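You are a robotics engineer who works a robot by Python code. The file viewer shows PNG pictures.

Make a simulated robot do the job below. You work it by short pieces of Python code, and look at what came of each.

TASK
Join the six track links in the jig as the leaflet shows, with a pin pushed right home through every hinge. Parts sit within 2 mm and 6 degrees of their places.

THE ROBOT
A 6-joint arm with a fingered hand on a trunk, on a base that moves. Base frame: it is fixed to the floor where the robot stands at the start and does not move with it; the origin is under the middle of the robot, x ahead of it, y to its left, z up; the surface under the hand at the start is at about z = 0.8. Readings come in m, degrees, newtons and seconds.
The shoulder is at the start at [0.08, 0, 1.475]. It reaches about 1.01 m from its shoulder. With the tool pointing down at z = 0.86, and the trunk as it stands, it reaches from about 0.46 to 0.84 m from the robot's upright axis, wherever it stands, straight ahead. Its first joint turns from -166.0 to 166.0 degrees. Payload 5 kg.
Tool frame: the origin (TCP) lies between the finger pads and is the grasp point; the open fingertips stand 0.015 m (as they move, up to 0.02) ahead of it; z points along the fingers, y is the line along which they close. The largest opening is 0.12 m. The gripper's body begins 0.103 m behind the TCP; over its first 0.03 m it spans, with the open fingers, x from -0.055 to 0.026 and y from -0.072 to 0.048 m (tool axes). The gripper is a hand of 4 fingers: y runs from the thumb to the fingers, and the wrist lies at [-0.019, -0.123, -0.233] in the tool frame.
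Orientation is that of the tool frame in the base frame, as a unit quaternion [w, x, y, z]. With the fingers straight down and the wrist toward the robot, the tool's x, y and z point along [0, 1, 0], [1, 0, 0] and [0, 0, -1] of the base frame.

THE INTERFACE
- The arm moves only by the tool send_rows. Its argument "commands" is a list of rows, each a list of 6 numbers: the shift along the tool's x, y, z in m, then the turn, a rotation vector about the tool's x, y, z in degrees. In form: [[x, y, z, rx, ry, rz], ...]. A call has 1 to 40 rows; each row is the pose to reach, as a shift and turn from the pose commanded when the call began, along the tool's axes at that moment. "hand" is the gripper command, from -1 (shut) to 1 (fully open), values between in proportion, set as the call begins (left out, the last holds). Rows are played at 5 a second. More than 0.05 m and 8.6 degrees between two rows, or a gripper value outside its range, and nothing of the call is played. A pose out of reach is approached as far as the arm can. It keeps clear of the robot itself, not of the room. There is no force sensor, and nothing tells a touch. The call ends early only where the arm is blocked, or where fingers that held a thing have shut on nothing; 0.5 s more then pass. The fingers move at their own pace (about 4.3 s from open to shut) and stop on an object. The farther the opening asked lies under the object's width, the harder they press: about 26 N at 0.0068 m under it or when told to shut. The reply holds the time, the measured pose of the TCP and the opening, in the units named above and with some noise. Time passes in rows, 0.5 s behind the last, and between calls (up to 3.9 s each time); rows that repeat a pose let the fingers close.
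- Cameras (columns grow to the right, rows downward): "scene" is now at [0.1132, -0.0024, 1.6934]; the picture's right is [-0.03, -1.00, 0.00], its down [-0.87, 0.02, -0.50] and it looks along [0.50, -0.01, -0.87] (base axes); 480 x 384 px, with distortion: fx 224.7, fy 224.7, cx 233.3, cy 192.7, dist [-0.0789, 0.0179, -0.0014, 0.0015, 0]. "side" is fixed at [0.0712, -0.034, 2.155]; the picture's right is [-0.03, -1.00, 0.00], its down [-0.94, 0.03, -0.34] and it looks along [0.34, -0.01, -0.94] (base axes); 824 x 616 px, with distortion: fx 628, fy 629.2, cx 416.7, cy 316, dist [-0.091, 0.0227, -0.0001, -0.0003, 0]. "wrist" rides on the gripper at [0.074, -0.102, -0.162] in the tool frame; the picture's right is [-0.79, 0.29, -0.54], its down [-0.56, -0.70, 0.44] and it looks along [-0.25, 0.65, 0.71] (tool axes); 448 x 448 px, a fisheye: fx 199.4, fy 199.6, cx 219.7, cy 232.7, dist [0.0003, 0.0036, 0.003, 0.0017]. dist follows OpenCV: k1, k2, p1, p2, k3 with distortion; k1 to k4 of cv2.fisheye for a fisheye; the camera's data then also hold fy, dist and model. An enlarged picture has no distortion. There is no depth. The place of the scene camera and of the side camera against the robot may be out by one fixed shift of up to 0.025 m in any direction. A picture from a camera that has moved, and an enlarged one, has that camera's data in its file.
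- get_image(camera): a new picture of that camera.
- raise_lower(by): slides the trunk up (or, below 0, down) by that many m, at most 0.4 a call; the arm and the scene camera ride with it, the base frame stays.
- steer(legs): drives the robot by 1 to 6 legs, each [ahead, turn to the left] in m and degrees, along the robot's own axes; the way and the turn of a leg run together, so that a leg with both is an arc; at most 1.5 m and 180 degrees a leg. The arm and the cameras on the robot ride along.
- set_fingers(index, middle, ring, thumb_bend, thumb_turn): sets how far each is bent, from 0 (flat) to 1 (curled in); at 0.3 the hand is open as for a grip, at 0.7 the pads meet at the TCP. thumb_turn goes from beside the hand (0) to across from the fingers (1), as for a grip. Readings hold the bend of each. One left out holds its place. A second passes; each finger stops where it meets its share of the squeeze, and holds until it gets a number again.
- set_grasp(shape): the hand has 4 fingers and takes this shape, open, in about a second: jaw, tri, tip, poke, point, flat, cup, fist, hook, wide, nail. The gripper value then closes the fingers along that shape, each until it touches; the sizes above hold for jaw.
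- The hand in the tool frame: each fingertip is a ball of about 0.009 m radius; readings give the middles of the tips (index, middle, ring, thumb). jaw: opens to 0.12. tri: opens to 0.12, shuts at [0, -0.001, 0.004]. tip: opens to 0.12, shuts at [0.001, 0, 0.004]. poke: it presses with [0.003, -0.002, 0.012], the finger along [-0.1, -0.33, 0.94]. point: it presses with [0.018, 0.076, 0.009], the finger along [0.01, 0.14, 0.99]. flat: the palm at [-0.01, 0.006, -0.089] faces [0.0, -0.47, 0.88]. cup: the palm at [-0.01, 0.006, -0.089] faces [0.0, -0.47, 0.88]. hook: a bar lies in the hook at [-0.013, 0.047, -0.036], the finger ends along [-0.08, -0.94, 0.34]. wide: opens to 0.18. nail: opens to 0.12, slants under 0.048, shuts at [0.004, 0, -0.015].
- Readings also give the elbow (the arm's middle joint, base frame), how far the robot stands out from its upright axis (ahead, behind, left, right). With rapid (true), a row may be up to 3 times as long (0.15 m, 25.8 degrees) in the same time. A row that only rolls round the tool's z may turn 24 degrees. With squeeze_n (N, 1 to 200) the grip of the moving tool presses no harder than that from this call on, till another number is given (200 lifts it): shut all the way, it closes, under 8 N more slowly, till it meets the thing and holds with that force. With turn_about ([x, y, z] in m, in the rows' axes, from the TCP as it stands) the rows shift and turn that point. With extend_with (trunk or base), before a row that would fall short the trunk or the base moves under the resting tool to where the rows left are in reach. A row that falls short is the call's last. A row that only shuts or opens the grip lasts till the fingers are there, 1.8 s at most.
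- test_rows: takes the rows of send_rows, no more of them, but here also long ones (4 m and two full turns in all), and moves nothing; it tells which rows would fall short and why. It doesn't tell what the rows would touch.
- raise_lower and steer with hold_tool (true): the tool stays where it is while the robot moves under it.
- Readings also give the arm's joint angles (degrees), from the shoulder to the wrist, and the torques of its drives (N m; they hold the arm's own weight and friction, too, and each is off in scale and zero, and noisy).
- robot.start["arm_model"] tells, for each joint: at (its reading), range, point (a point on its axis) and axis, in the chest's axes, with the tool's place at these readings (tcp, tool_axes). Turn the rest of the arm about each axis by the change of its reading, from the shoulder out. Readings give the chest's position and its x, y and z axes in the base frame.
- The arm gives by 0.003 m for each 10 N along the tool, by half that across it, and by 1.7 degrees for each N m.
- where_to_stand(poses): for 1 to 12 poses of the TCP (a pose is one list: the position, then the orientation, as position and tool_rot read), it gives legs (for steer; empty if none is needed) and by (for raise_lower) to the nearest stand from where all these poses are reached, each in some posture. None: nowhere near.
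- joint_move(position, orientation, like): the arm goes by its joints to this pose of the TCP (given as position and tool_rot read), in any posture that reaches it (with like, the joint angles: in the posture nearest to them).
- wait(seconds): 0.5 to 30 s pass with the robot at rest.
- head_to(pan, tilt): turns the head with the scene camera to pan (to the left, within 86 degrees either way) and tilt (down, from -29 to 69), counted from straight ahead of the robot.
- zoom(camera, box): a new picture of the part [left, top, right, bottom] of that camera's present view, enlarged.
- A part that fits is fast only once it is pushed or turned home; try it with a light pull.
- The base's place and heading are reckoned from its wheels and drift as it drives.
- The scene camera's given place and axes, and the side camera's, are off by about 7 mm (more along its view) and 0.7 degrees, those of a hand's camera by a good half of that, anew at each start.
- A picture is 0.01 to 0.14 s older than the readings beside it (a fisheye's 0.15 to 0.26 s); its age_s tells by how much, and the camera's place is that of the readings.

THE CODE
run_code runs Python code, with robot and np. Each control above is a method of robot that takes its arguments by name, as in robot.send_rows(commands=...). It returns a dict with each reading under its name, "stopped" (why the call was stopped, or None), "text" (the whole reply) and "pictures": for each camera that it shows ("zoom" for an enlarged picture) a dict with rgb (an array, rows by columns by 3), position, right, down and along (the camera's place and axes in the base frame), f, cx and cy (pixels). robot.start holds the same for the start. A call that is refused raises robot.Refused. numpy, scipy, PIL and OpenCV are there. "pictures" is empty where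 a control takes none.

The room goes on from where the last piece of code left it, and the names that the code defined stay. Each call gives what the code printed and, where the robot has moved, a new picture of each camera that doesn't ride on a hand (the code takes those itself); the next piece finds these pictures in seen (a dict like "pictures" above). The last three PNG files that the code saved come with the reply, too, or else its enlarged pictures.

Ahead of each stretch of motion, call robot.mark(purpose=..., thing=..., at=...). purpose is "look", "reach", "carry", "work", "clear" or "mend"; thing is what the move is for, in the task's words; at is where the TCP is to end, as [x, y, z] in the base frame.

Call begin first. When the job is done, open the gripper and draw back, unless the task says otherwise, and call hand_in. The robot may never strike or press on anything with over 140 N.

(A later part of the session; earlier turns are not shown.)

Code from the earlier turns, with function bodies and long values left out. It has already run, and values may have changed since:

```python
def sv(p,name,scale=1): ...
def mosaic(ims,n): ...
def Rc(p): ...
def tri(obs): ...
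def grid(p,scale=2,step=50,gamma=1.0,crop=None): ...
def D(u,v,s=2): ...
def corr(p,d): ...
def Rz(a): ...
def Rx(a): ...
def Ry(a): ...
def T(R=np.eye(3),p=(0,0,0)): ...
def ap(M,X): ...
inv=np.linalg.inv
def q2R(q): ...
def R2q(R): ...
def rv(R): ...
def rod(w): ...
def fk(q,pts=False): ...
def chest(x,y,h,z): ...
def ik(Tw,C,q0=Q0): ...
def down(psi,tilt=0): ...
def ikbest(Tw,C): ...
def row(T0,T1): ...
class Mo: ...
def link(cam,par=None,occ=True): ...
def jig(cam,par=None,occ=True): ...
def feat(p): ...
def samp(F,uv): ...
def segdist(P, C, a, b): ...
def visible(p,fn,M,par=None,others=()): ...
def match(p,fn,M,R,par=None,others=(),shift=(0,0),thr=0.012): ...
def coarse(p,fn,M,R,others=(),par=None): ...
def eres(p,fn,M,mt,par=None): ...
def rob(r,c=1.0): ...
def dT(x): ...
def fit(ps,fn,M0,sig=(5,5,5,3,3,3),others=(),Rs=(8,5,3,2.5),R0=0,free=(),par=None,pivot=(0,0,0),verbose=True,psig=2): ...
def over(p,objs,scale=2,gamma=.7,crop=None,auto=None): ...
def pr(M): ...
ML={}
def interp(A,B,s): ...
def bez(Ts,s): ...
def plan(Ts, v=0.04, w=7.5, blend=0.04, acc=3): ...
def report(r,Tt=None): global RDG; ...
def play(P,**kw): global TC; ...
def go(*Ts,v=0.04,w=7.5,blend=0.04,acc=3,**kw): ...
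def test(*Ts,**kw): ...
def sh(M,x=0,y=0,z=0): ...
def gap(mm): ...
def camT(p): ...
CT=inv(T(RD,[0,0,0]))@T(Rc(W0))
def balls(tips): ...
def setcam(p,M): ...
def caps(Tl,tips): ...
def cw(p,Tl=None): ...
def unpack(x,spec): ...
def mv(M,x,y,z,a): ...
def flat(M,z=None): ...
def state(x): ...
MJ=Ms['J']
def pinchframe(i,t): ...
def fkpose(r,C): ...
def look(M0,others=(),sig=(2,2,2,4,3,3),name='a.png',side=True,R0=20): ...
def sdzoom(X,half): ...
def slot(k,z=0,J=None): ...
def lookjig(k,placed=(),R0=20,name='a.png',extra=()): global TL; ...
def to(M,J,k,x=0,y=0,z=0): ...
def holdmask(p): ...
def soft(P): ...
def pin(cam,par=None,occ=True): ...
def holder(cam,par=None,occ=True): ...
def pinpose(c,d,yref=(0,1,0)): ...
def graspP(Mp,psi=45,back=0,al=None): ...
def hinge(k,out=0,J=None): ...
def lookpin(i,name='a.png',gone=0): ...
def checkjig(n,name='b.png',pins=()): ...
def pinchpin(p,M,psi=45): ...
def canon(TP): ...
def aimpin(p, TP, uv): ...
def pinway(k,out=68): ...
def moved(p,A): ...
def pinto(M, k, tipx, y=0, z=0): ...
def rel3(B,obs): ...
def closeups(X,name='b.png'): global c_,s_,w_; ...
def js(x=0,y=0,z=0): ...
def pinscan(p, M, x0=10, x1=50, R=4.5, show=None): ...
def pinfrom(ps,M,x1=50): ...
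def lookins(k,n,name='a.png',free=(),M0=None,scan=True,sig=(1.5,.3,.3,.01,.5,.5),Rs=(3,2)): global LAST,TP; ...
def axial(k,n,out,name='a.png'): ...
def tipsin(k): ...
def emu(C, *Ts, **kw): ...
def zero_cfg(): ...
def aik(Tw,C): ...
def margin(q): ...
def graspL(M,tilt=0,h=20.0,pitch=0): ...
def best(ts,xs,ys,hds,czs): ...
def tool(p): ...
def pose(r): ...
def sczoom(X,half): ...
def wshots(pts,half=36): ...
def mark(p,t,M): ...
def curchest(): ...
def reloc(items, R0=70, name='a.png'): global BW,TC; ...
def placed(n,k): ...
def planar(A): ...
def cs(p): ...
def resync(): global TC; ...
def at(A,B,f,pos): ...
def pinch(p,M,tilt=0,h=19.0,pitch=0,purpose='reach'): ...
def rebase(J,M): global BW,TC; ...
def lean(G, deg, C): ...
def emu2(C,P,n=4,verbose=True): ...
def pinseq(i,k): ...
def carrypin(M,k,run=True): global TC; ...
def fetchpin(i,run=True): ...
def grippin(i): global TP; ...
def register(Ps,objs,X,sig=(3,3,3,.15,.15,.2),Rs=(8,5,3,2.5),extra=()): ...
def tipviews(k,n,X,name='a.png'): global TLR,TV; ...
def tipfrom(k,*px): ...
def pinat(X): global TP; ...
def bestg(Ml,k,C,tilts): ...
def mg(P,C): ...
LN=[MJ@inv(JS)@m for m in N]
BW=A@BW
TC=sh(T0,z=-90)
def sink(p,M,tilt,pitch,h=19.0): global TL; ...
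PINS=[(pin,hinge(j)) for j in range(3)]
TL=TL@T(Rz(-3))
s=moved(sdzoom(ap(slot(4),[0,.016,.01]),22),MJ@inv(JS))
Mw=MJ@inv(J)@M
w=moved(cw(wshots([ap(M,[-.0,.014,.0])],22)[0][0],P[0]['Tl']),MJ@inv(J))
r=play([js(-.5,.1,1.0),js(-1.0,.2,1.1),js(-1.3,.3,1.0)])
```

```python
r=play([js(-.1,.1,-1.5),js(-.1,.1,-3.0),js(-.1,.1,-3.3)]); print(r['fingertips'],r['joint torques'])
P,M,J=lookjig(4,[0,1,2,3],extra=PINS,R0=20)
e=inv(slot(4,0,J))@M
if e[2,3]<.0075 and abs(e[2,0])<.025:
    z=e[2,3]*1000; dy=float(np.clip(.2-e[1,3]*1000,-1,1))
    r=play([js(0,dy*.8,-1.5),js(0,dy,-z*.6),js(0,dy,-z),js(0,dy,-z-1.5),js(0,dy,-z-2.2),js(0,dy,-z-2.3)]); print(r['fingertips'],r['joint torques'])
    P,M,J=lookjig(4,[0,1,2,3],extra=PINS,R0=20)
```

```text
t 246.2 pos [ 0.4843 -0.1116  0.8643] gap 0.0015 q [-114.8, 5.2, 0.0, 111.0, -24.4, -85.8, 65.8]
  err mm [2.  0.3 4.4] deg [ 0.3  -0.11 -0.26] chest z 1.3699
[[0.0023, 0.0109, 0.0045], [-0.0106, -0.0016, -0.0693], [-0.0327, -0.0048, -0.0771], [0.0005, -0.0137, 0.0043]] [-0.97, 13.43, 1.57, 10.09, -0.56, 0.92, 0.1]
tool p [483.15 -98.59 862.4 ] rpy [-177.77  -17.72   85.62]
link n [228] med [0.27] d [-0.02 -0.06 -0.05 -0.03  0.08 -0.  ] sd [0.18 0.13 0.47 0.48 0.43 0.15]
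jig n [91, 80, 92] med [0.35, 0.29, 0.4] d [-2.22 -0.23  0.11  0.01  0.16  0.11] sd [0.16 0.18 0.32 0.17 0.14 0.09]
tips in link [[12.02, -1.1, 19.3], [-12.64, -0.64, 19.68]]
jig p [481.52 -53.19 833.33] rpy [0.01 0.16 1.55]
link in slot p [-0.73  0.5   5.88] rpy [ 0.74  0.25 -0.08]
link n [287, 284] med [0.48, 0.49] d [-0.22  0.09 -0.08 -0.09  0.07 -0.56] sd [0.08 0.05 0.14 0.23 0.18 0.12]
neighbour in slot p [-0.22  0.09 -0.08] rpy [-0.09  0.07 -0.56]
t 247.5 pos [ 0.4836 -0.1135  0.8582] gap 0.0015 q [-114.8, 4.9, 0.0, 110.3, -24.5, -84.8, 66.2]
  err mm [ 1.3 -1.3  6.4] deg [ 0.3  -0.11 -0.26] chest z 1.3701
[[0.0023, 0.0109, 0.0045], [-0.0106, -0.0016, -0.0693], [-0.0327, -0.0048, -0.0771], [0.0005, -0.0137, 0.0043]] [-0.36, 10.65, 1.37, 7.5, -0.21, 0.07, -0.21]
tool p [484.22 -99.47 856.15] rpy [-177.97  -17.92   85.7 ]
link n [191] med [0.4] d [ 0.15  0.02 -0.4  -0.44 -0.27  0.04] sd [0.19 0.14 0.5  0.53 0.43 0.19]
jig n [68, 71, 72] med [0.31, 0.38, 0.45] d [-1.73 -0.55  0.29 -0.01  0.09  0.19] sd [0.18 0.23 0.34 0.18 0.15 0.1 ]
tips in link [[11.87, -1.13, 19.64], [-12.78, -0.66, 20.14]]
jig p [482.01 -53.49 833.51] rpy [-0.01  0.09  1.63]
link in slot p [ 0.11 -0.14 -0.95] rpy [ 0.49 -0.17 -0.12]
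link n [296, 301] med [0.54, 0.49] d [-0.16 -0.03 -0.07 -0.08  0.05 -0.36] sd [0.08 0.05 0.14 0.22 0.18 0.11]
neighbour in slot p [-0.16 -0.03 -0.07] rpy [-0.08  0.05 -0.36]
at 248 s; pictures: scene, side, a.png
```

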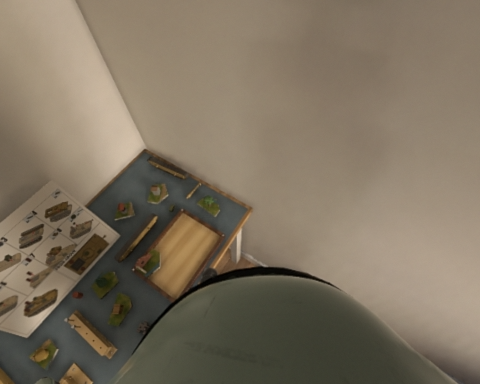

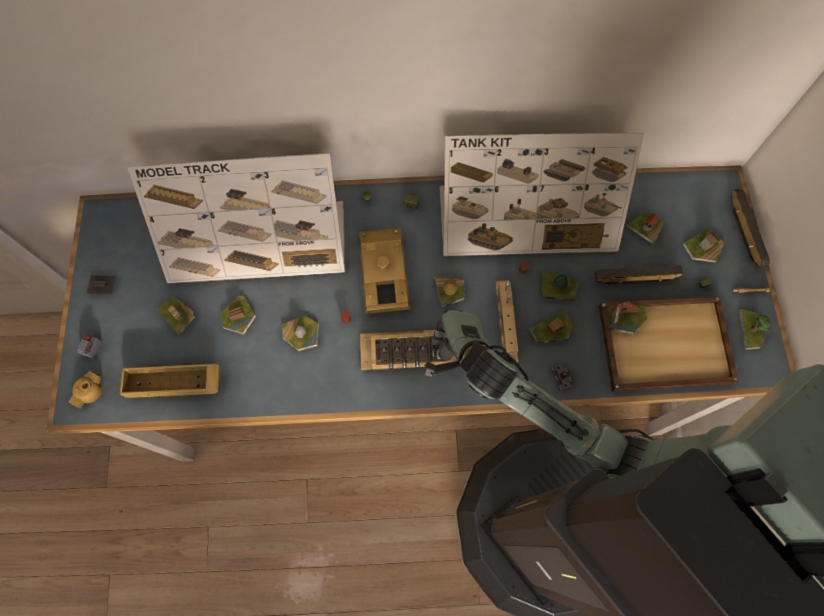

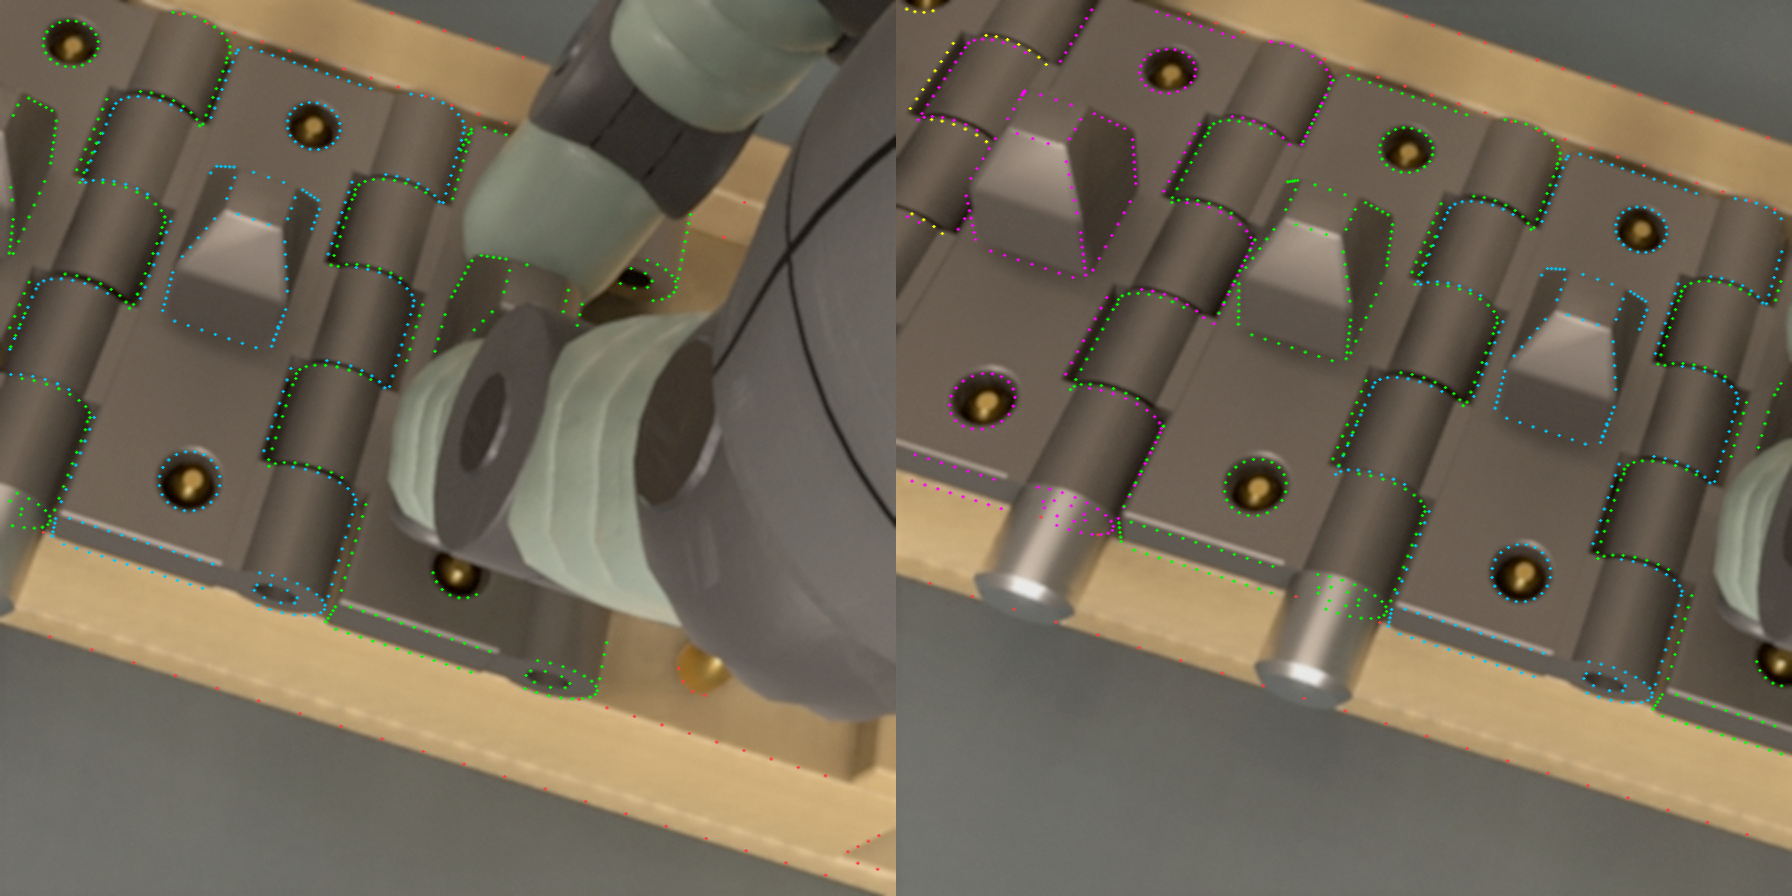

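```python
C=CUR=curchest(); M5=sh(ML[5],2,3,0)
for d in np.arange(.48,.53,.005):
    C1=C@T(p=[-d,0,0]); print(round(d,3),[(t,round(margin(aik(graspL(M5,t,19,-2),C1)),1)) for t in (15,18,20)],aik(graspL(M5,18,19,-2),C1))
C1=C@T(p=[-.5,0,0])
for i in (3,4): print(emu2(C1,[sh(slot(4)@inv(TL),z=50)]+pinseq(i,i),n=5),[round(margin(aik(p,C1))) for p in pinseq(i,i)])
U=sh(TC,z=72); U=T(Rz(-25)@U[:3,:3],U[:3,3]+[0,-.02,0]); print([round(margin(aik(U,C@T(p=[-d,0,0])))) for d in np.arange(0,.51,.05)])
```

```text
0.48 [(15, np.float64(1.9)), (18, np.float64(2.1)), (20, np.float64(2.3))] [ -43.4967   44.3226    0.       41.0299  -29.3037 -112.8894  159.0878]
0.485 [(15, np.float64(3.0)), (18, np.float64(3.1)), (20, np.float64(3.3))] [ -43.194    45.3832    0.       38.9734  -29.2386 -111.8732  159.33  ]
0.49 [(15, np.float64(4.2)), (18, np.float64(4.2)), (20, np.float64(4.3))] [ -42.8946   46.5258    0.       36.7364  -29.1638 -110.7727  159.6243]
0.495 [(15, np.float64(5.6)), (18, np.float64(5.4)), (20, np.float64(5.5))] [ -42.5986   47.7753    0.       34.2649  -29.0774 -109.5623  159.9846]
0.5 [(15, np.float64(4.3)), (18, np.float64(5.7)), (20, np.float64(6.5))] [ -42.3059   49.1718    0.       31.4704  -28.976  -108.1995  160.4341]
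0.505 [(15, np.float64(2.2)), (18, np.float64(4.1)), (20, np.float64(5.0))] [ -42.0164   50.7908    0.       28.1876  -28.8532 -106.6053  161.0157]
0.51 [(15, np.float64(-1.1)), (18, np.float64(2.0)), (20, np.float64(3.2))] [ -41.7302   52.8106    0.       24.0253  -28.6937 -104.5925  161.8317]
0.515 [(15, -99), (18, np.float64(-1.4)), (20, np.float64(0.8))] [ -41.4471   56.0438    0.       17.1996  -28.427  -101.3063  163.3473]
0.52 [(15, -99), (18, -99), (20, -99)] None
0.525 [(15, -99), (18, -99), (20, -99)] None
0.53 [(15, -99), (18, -99), (20, -99)] None
(lead 4, n 12) every row is in reach [23, 24, 25, 14, 5, 1, 1, 2, 5, 10, 14]
(lead 4, n 12) every row is in reach [27, 26, 30, 16, 5, 1, 0, 1, 3, 8, 12]
[8, 10, 10, 8, 8, 8, 9, 11, 13, 17, 20]
at 248 s; pictures: scene, side
```

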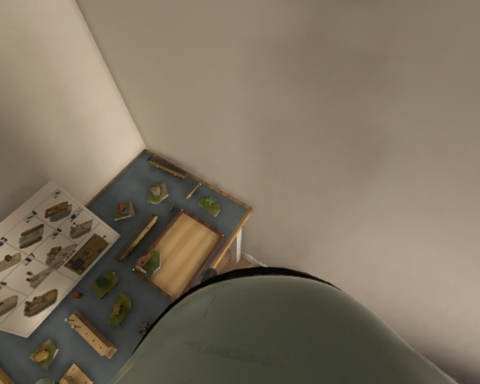

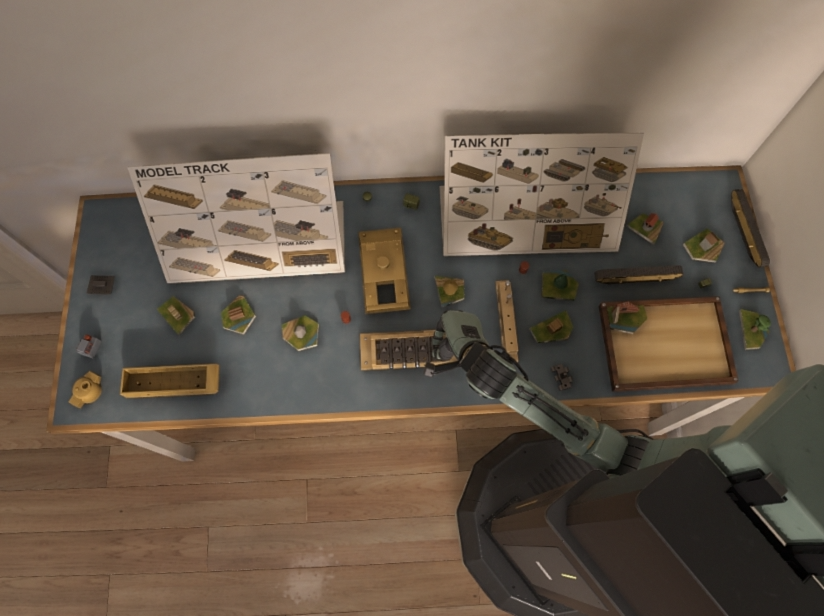

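```python
mark('clear','track link',U)
r=play([sh(TC,z=2)]); r=play([TC],hand=gap(24)); print(r['fingertips'])
assert r['fingertips'][0][1]-r['fingertips'][3][1]>.035
go(sh(TC,z=35),U,v=.025,acc=2,blend=.02)
T0=TC.copy(); C0=curchest()
mark('reach','track link',graspL(M5,19))
r=robot.steer(legs=[[-.497,0]],hold_tool=True); report(r); print(r['stopped']); print(pr(T0)); resync()
BW=planar(C0@T(p=[-.497,0,0])@inv(curchest()))@BW; resync()
V,F=wshots([ap(slot(3),[0,0,0])],60); q=cw(V[0])
A=reloc([(q,jig,MJ,placed(5,3))],R0=60); print(pr(A))
```

```text
t 247.9 pos [ 0.4835 -0.1134  0.8583] gap 0.0015 q [-114.8, 5.0, 0.0, 110.4, -24.6, -85.0, 66.3]
  err mm [ 1.2 -1.2  4.5] deg [ 0.14 -0.11 -0.26] chest z 1.3699
t 250.0 pos [ 0.4836 -0.111   0.8565] gap 0.0219 q [-114.8, 5.0, 0.0, 110.3, -24.4, -84.9, 66.2]
  err mm [1.3 1.2 2.7] deg [ 0.32  0.04 -0.16] chest z 1.3709
[[0.0014, 0.0206, 0.0053], [-0.0111, -0.0042, -0.0566], [-0.0337, -0.0083, -0.0652], [0.0002, -0.0233, 0.0045]]
t 251.7 pos [ 0.4834 -0.1329  0.9267] gap 0.0222 q [-119.9, 12.0, 0.0, 113.9, -38.1, -107.3, 83.1]
  err mm [ 1.4 -0.7  2.9] deg [ 0.44  0.04 -0.15] chest z 1.3709
t 262.0 pos [ 0.481  -0.1276  0.9256] gap 0.0222 q [-51.8, 17.3, 0.0, 105.9, -2.2, -84.7, 32.0]
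None
p [ 482.21 -118.82  923.76] rpy [-177.77  -17.51   60.88]
p [ 481.12 -114.29  925.6 ] rpy [-178.02  -17.59   60.74] 
 p [ 480.53 -115.6   925.36] rpy [-177.91  -17.59   60.64] 
 p [ 480.58 -114.42  926.95] rpy [-177.88  -17.61   60.6 ]
chest p [-173.23  -52.74 1370.7 ] rpy [  0.     0.   -54.21]
p [ 484.73 -121.12  925.6 ] rpy [-178.02  -17.59   60.95] 
 p [ 484.14 -122.43  925.36] rpy [-177.91  -17.59   60.85] 
 p [ 484.18 -121.24  926.95] rpy [-177.88  -17.61   60.81]
chest p [-169.85  -61.96 1370.7 ] rpy [  0.   0. -54.]
jig n [388] med [0.34] d [-1.99 -0.47  0.66 -0.03 -0.08  0.39] sd [0.13 0.13 0.41 0.18 0.15 0.09]
drift mm,mm,deg [ 1.65  5.32 -0.4 ] rms mm 0.2
p [2.08 4.12 0.  ] rpy [ 0.   0.  -0.4]
at 262 s; pictures: scene, side, a.png
```

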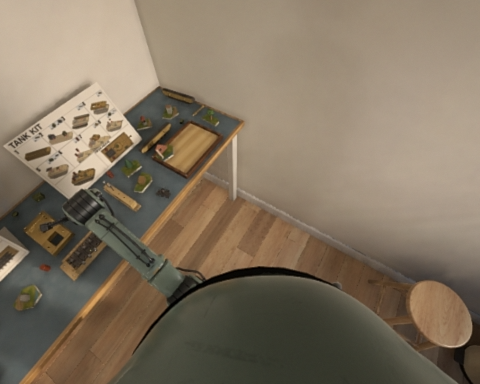

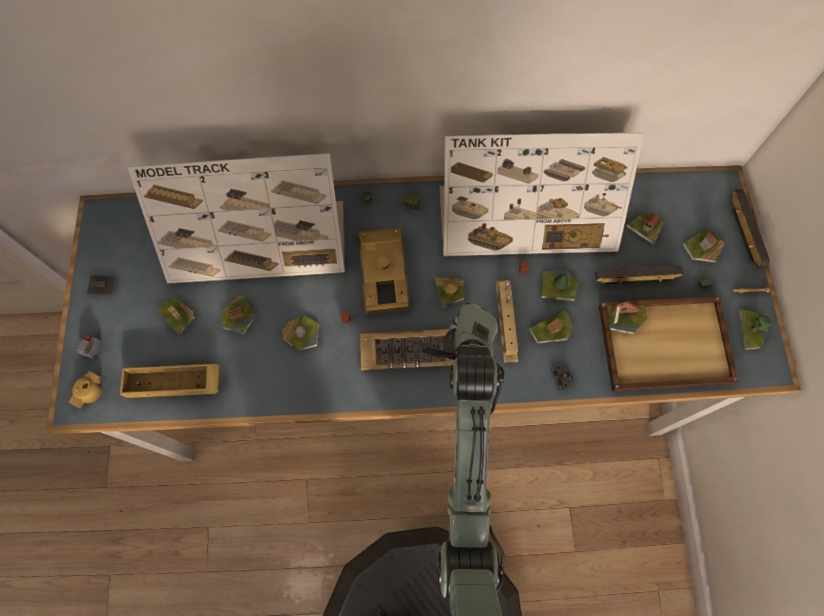

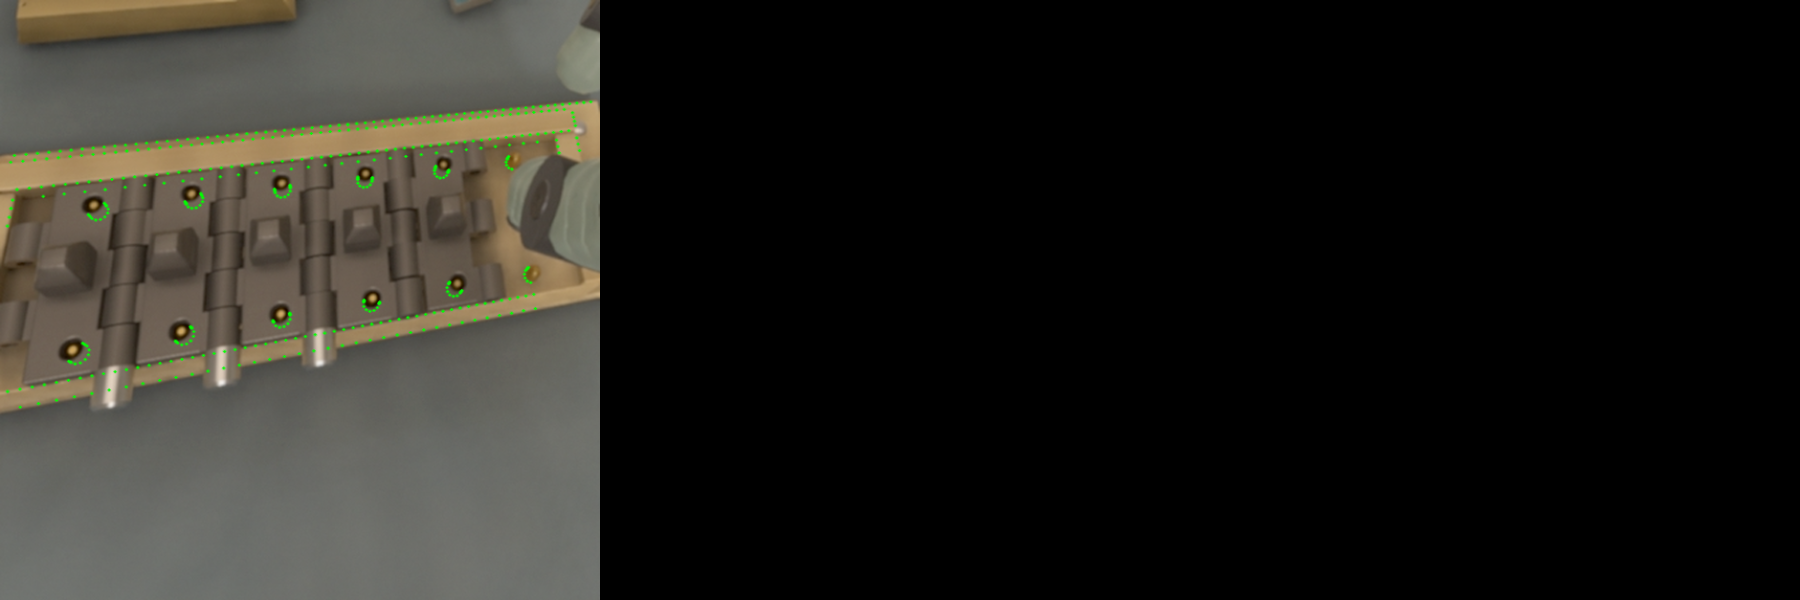

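```python
BW=A@BW; resync(); TC=sh(TC,z=-1); C=CUR=curchest(); M5=sh(ML[5],1,1,0)
G5=graspL(M5,19,19,-2); print(aik(G5,C))
m=interp(TC,G5,.5); m[:3,3]=[.44,-.26,.915]; m=lean(m,10,C)
w1=T(Rz(12)@G5[:3,:3],G5[:3,3]+[0,.012,.06]); w1=lean(w1,13,C); E=lean(sh(G5,z=12),2,C)
P=soft(plan([TC,m,w1,E],blend=.06))
for p_ in P: q=aik(p_,C); print((p_[:3,3]*1000).round(),q.round(),round(margin(q),1),(ap(p_,CT[:3,3])*1000).round())
print(robot.test_rows(commands=[row(TC,p) for p in P])['text'].split('\n')[0])
```

```text
p [ 485.94 -120.42  925.6 ] rpy [-178.02  -17.59   60.54] 
 p [ 485.35 -121.72  925.36] rpy [-177.91  -17.59   60.44] 
 p [ 485.4  -120.54  926.95] rpy [-177.88  -17.61   60.41]
chest p [-168.2   -56.63 1370.7 ] rpy [  0.    0.  -54.4]
[ -42.5701   47.3417    0.       34.7676  -30.0179 -109.0812  159.9466]
[ 484. -126.  924.] [-52.  17.   0. 106.  -4. -84.  34.] 19.6 [ 412.  -58. 1104.]
[ 481. -135.  923.] [-52.  16.   0. 107.  -7. -84.  38.] 18.6 [ 413.  -62. 1102.]
[ 476. -149.  922.] [-52.  14.   0. 108. -11. -84.  45.] 17.3 [ 414.  -69. 1101.]
[ 472. -163.  921.] [-53.  13.   0. 109. -16. -84.  52.] 16.2 [ 416.  -77. 1099.]
[ 467. -178.  920.] [-53.  13.   0. 110. -20. -84.  59.] 15.5 [ 419.  -86. 1098.]
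[ 462. -192.  920.] [-54.  12.   0. 109. -24. -85.  65.] 15.1 [ 423.  -95. 1096.]
[ 458. -206.  919.] [-54.  12.   0. 109. -28. -87.  72.] 15.0 [ 427. -106. 1095.]
[ 453. -220.  918.] [-55.  12.   0. 108. -32. -89.  78.] 15.2 [ 431. -118. 1094.]
[ 448. -234.  917.] [-55.  13.   0. 107. -36. -91.  85.] 15.7 [ 436. -131. 1094.]
[ 444. -248.  915.] [-55.  13.   0. 105. -39. -93.  91.] 16.4 [ 441. -145. 1093.]
[ 440. -262.  913.] [-55.  15.   0. 103. -41. -96.  97.] 17.6 [ 447. -161. 1092.]
[ 438. -275.  910.] [-54.  16.   0. 101. -43. -98. 103.] 16.8 [ 454. -178. 1090.]
[ 436. -287.  906.] [ -53.   18.    0.   98.  -43. -101.  109.] 14.2 [ 461. -196. 1088.]
[ 434. -300.  902.] [ -53.   20.    0.   94.  -44. -103.  115.] 11.6 [ 467. -215. 1086.]
[ 432. -312.  898.] [ -51.   22.    0.   91.  -44. -106.  121.] 9.1 [ 472. -235. 1084.]
[ 430. -325.  894.] [ -50.   24.    0.   87.  -43. -108.  127.] 6.8 [ 477. -256. 1081.]
[ 428. -337.  890.] [ -49.   26.    0.   83.  -42. -110.  133.] 4.7 [ 480. -278. 1079.]
[ 426. -349.  885.] [ -47.   29.    0.   79.  -41. -112.  140.] 2.8 [ 483. -300. 1075.]
[ 424. -360.  874.] [ -46.   32.    0.   71.  -38. -114.  146.] 1.2 [ 490. -323. 1065.]
[ 424. -367.  855.] [ -44.   37.    0.   60.  -35. -114.  152.] 0.8 [ 504. -345. 1043.]
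[ 424. -371.  841.] [ -43.   41.    0.   50.  -33. -113.  156.] 1.8 [ 514. -360. 1025.]
[ 424. -372.  835.] [ -43.   44.    0.   44.  -31. -112.  158.] 2.8 [ 518. -366. 1018.]
[ 424. -373.  834.] [ -43.   44.    0.   43.  -31. -112.  158.] 3.0 [ 518. -367. 1016.]
every row is in reach
at 262 s; pictures: scene, side
```

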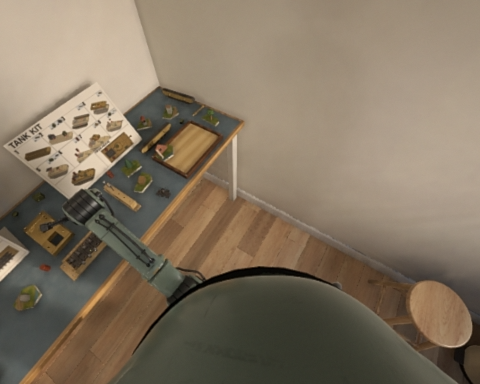

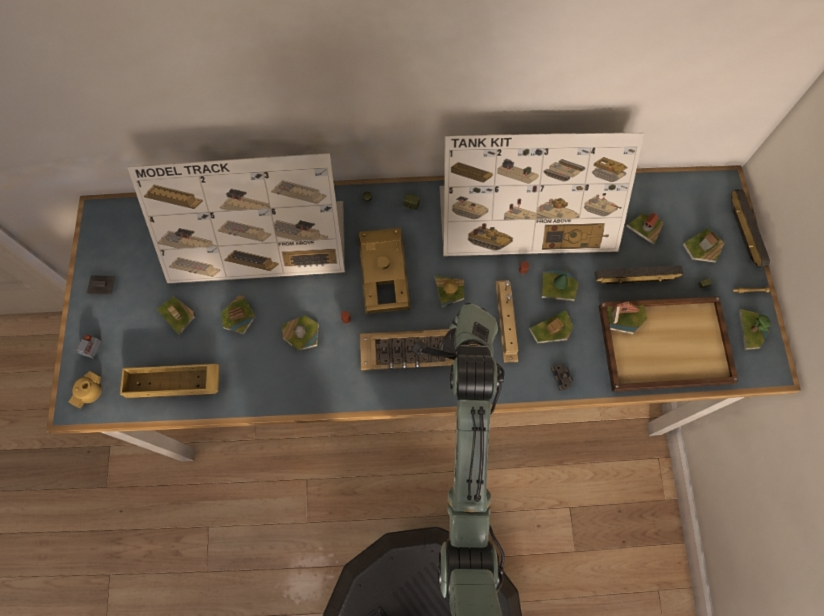

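```python
w1=lean(T(Rz(12)@G5[:3,:3],G5[:3,3]+[0,.012,.06]),16,C); E=lean(sh(G5,z=13),3,C)
P=soft(plan([TC,m,w1,E],blend=.06,w=8)); print([round(margin(aik(p,C))) for p in P])
t=robot.test_rows(commands=[row(TC,p) for p in P])['text'].split('\n')[0]; print(t); assert t.startswith('every')
mark('reach','track link',G5); play(P,hand=gap(22))
p,M,c=look(M5,sig=(4,4,1,.15,.15,1),R0=45)
s,JS,N=checkjig(5,'b.png',[0,1,2]); LN=[MJ@inv(JS)@m for m in N]
```

```text
[20, 18, 17, 16, 15, 15, 15, 15, 16, 17, 18, 16, 13, 11, 8, 6, 4, 2, 1, 2, 3, 3]
every row is in reach
t 266.8 pos [ 0.415  -0.3799  0.8372] gap 0.0196 q [-42.9, 43.0, 0.0, 46.2, -31.5, -112.8, 157.9]
  err mm [-0.7 -0.9  2. ] deg [-0.05 -0.02  0.07] chest z 1.3707
tool p [ 422.12 -372.28  836.11] rpy [-176.35  -20.83  -79.54]
link n [227] med [0.26] d [ 1.42 -0.24  0.53 -0.    0.03  0.  ] sd [0.22 0.07 0.5  0.14 0.14 0.16]
link p [ 422.64 -375.18  799.73] rpy [  -0.      0.03 -163.57]
tips in link [[19.53, -1.95, 31.17], [-21.06, -0.04, 33.89]]
link 1 p [ 0.12  0.35 -0.  ] rpy [ 0.04  0.04 -0.21]
link 2 p [ 0.1   0.24 -0.  ] rpy [ 0.    0.1  -0.22]
link 3 p [ 0.1   0.26 -0.  ] rpy [-0.11  0.03 -0.07]
link 4 p [-0.24  0.14  0.  ] rpy [-0.15  0.05 -0.26]
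link 5 p [ 0.14 -0.23  0.  ] rpy [-0.02  0.07 -0.14]
at 267 s; pictures: scene, side, a.png, b.png
```

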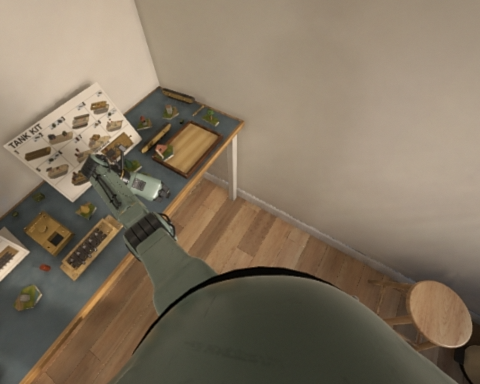

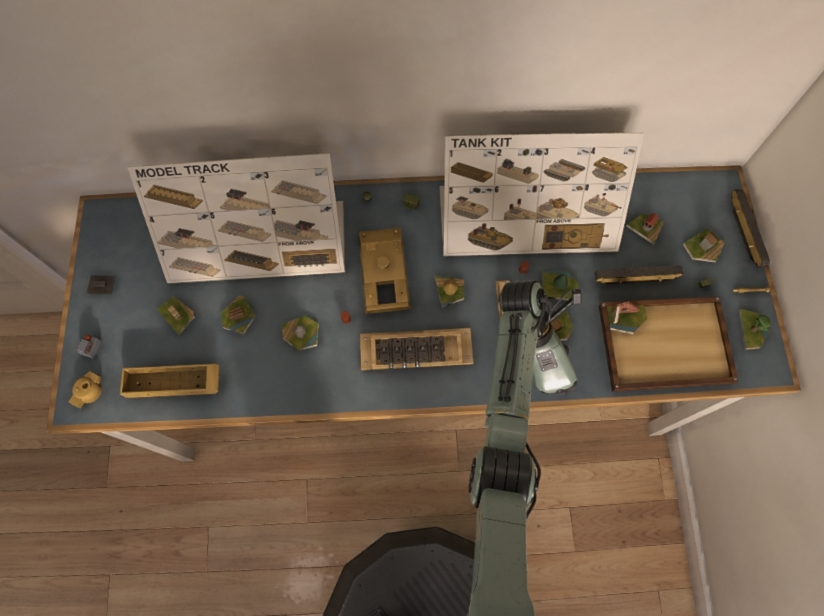

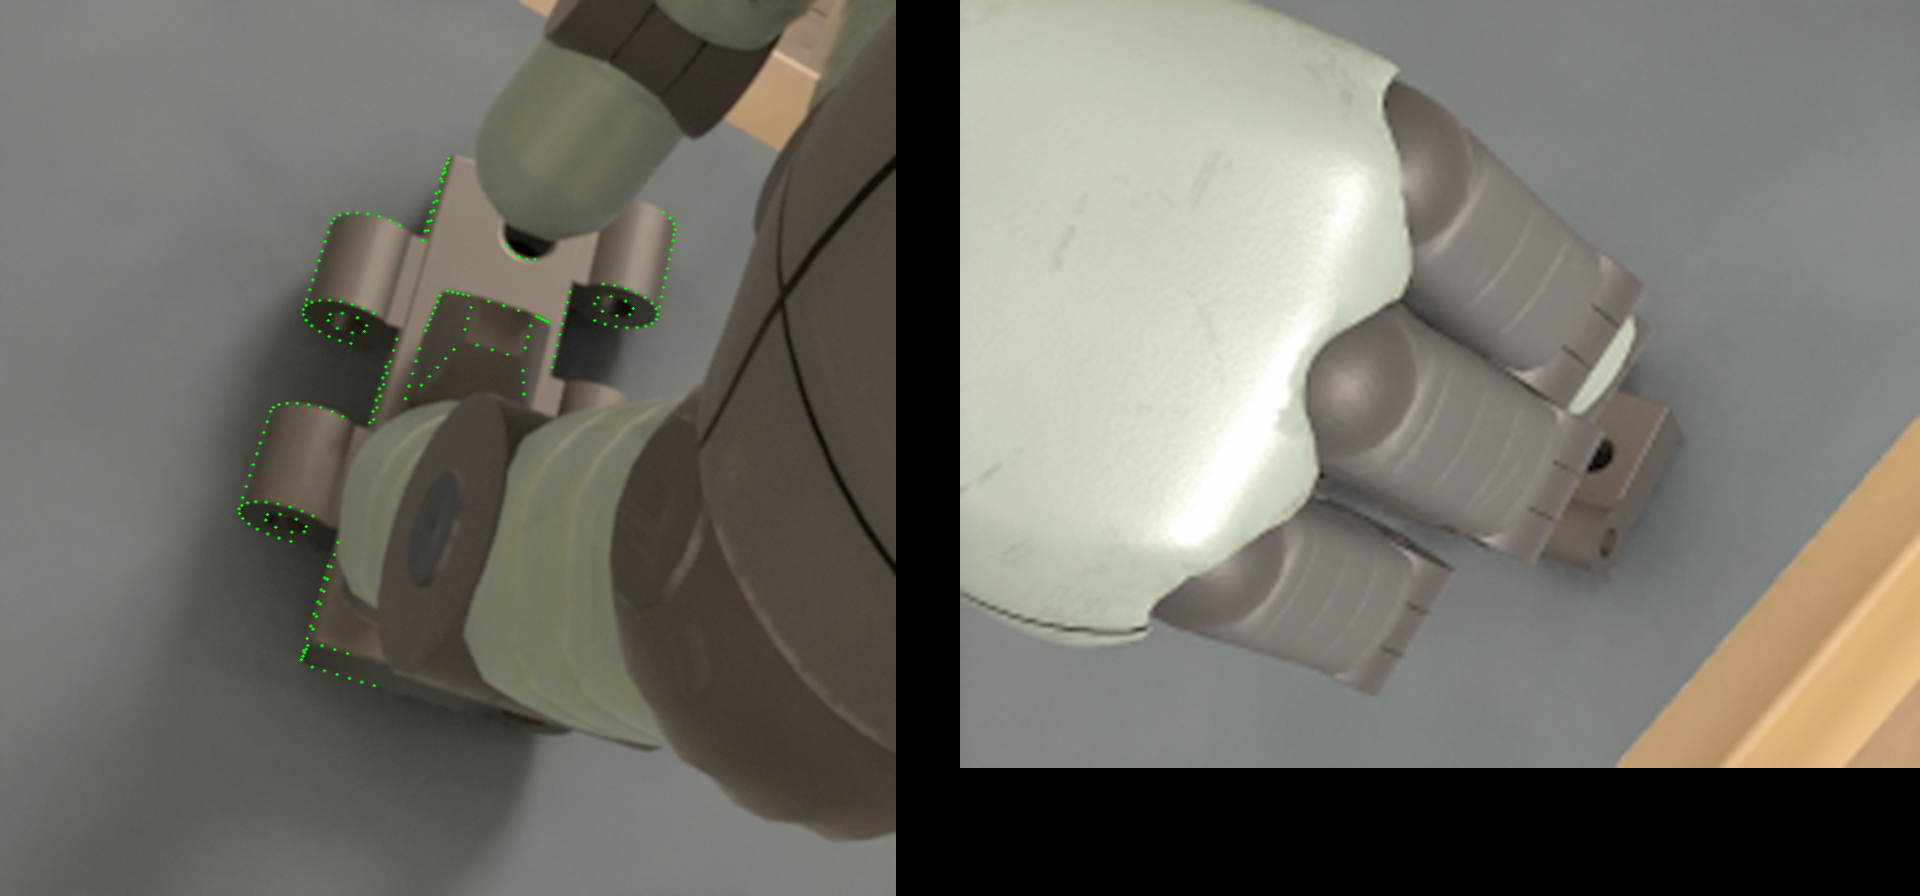

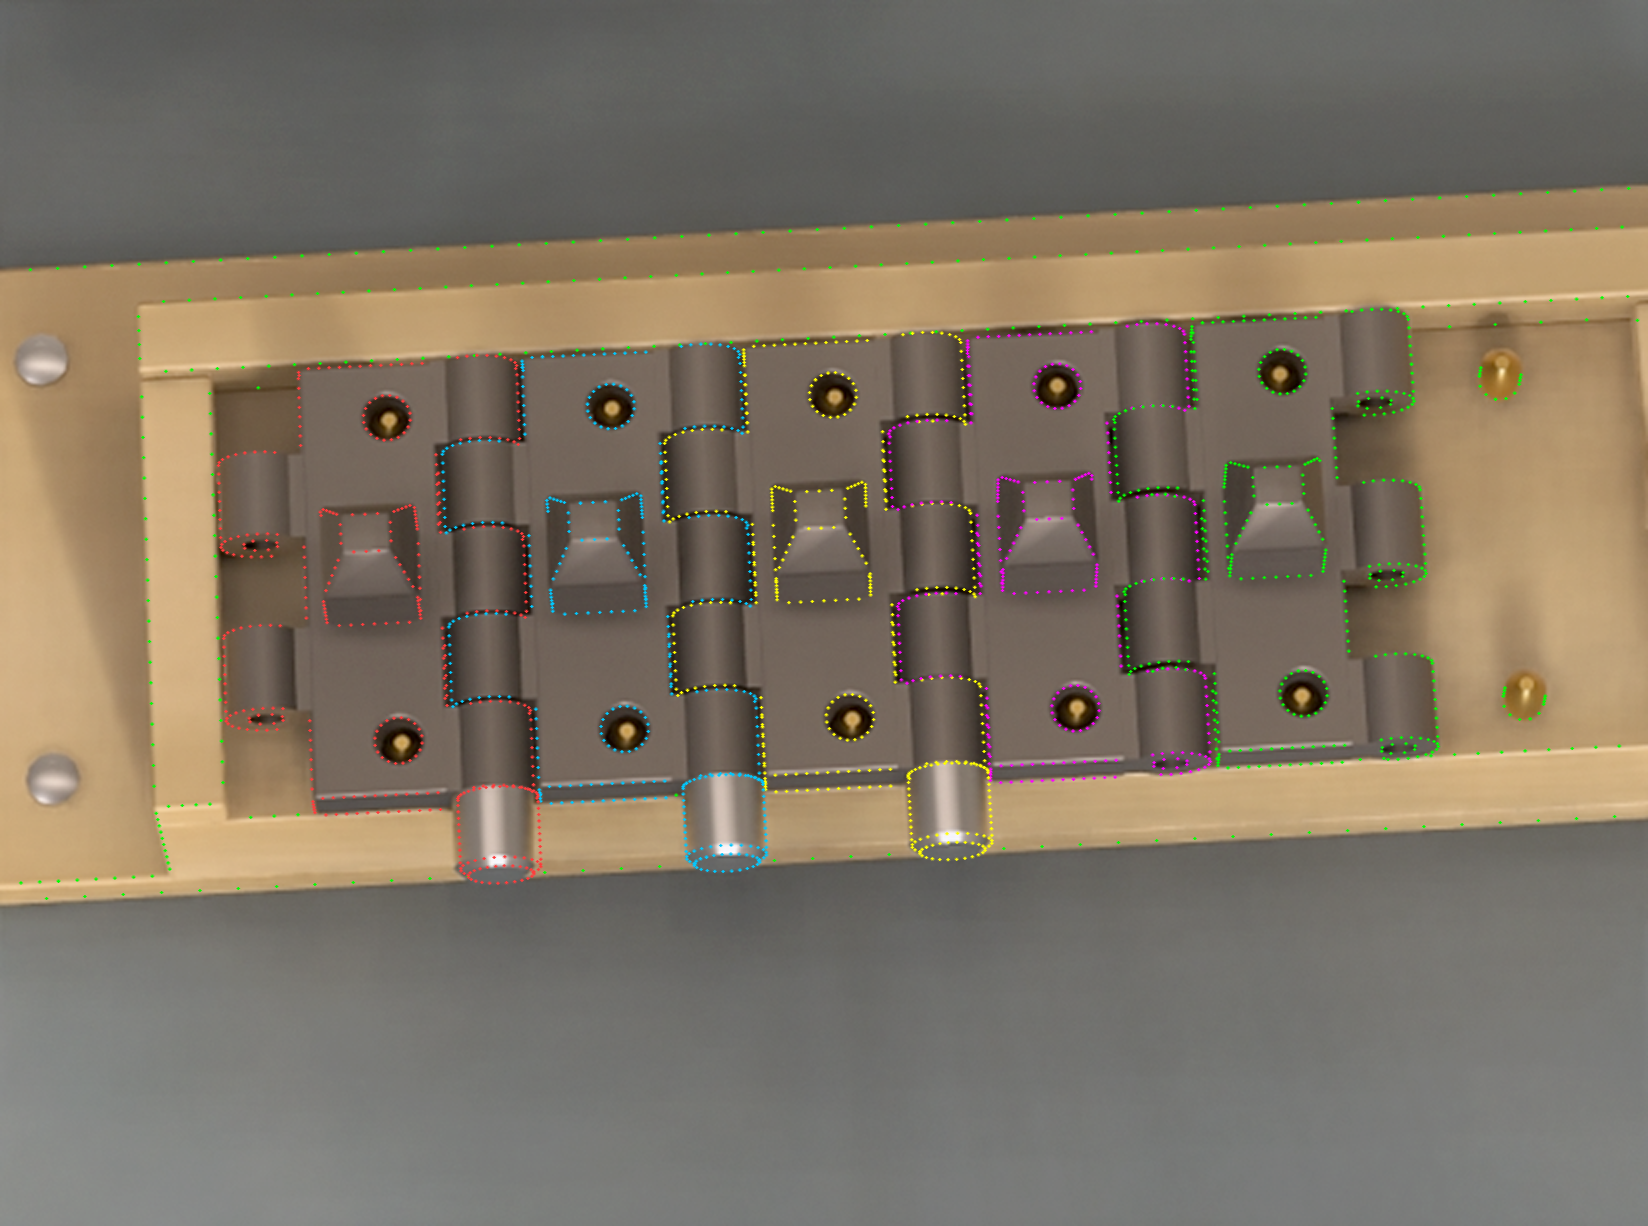

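```python
G=graspL(M,19,19.3,-2)@inv(p['Tl'])@TC; print(aik(G,C))
t=robot.test_rows(commands=[row(TC,interp(TC,G,f)) for f in (.3,.6,1)])['text'].split('\n')[0]; print(t); assert t.startswith('every')
p,M=sink(p,M,19,-2,19.3)
```

```text
[ -42.4925   47.4513    0.       34.5708  -29.9244 -108.9829  159.8913]
every row is in reach
t 268.0 pos [ 0.4143 -0.3795  0.8252] gap 0.0133 q [-42.5, 47.2, 0.0, 35.5, -30.0, -109.7, 159.4]
  err mm [-1.5 -0.1  3.1] deg [0.09 0.22 0.02] chest z 1.3707
[[0.0013, 0.0146, 0.0047], [-0.0111, -0.0034, -0.0549], [-0.0337, -0.0083, -0.0652], [0.0005, -0.0169, 0.0023]] [-0.39, 27.7, 1.2, 8.47, -0.94, -1.0, 0.05]
tool p [ 422.37 -373.03  821.82] rpy [-179.03  -18.66  -78.64]
link n [194] med [0.38] d [-0.38  0.04 -2.38  0.06  0.14  0.09] sd [0.26 0.09 0.53 0.25 0.24 0.17]
link p [ 423.06 -375.12  797.35] rpy [   0.06    0.16 -163.48]
tips in link [[14.73, -0.69, 20.24], [-16.76, 0.45, 22.68]]
NOT closed
at 268 s; pictures: scene, side, a.png
```

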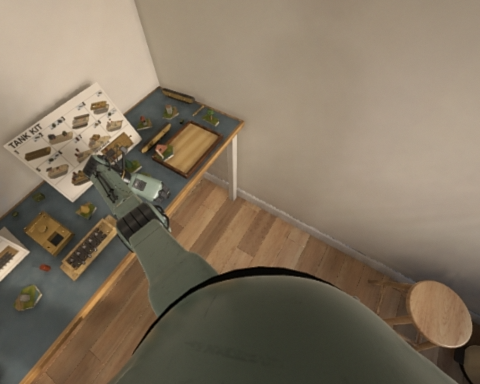

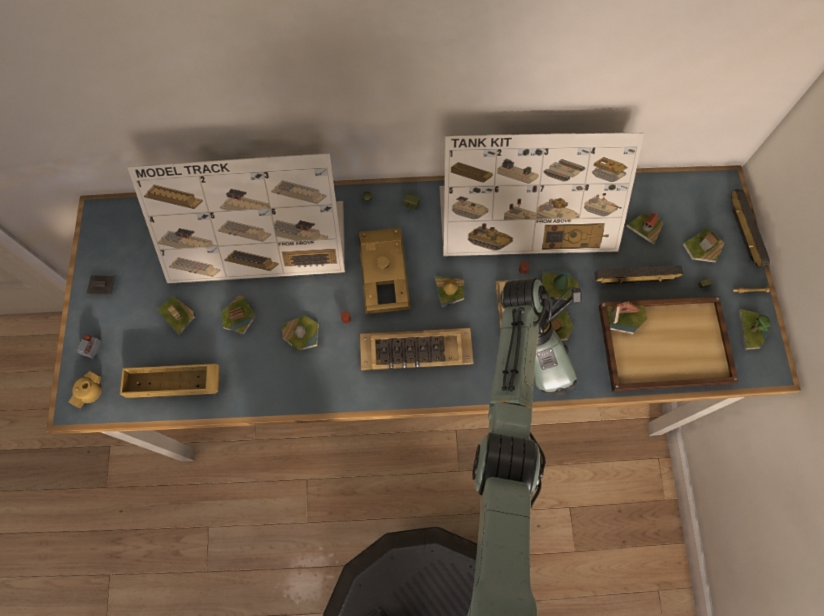

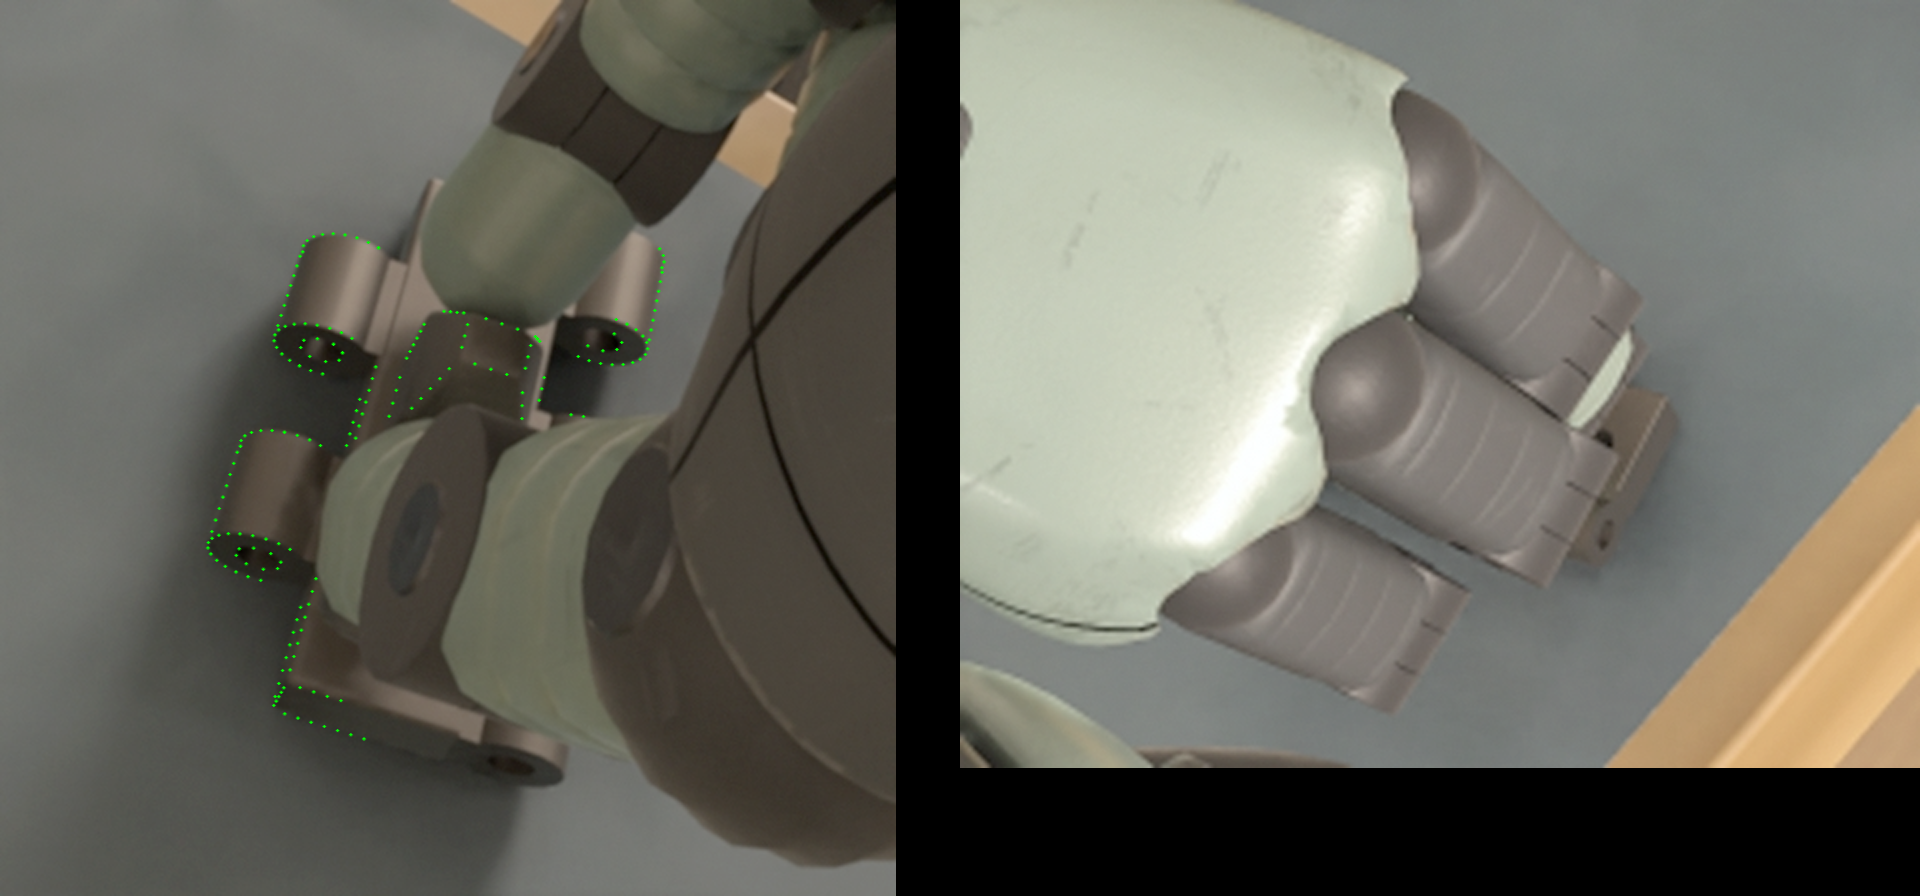

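```python
G=sh(TC,*(M[:3,:3]@[.5,.2,-1.6]))
r=play([G]); p,M,c=look(M,sig=(2,2,1,.3,.3,2))
tp=ap(inv(M)@p['Tl'],p['tips'])[[0,3]]*1000
if tp[:,2].mean()<20.7:
    r=play([G],hand=-1,squeeze_n=12); print(r['fingertips'],r['bend'],r['joint torques'])
    p,M,c=look(M); TL=inv(p['Tl'])@M
```

```text
t 268.6 pos [ 0.4138 -0.3796  0.8248] gap 0.0135 q [-42.5, 47.2, 0.0, 35.4, -30.0, -109.6, 159.5]
  err mm [-1.6  0.2  4.3] deg [0.09 0.22 0.02] chest z 1.3707
tool p [ 421.91 -373.18  821.4 ] rpy [-179.02  -18.67  -78.64]
link n [195] med [0.26] d [ 1.17  0.04  0.59 -0.   -0.03 -0.06] sd [0.24 0.09 0.49 0.25 0.24 0.17]
link p [ 421.94 -375.49  797.94] rpy [   0.05    0.13 -163.54]
tips in link [[14.05, -0.7, 19.22], [-17.44, 0.41, 21.68]]
t 269.7 pos [ 0.4144 -0.3799  0.8249] gap 0.0084 q [-42.5, 47.2, 0.0, 35.4, -29.9, -109.5, 159.5]
  err mm [-1.  -0.1  4.4] deg [ 0.1   0.05 -0.03] chest z 1.3707
[[0.0024, 0.0121, 0.0052], [-0.0104, -0.0039, -0.0619], [-0.0331, -0.0077, -0.0712], [0.0002, -0.0126, 0.0031]] [0.67, 0.96, 0.98, 0.68, 1.0] [-0.71, 25.71, 1.05, 7.28, -0.66, -0.92, -0.11]
tool p [ 423.39 -372.64  821.28] rpy [-178.89  -18.72  -78.79]
link n [166] med [0.24] d [-1.58 -0.32  0.12  0.1  -0.08  0.52] sd [0.27 0.12 0.6  0.46 0.42 0.17]
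link p [ 423.35 -374.77  798.06] rpy [   0.15    0.05 -163.02]
tips in link [[11.66, 0.81, 18.85], [-13.16, 0.4, 20.56]]
at 270 s; pictures: scene, side, a.png
```

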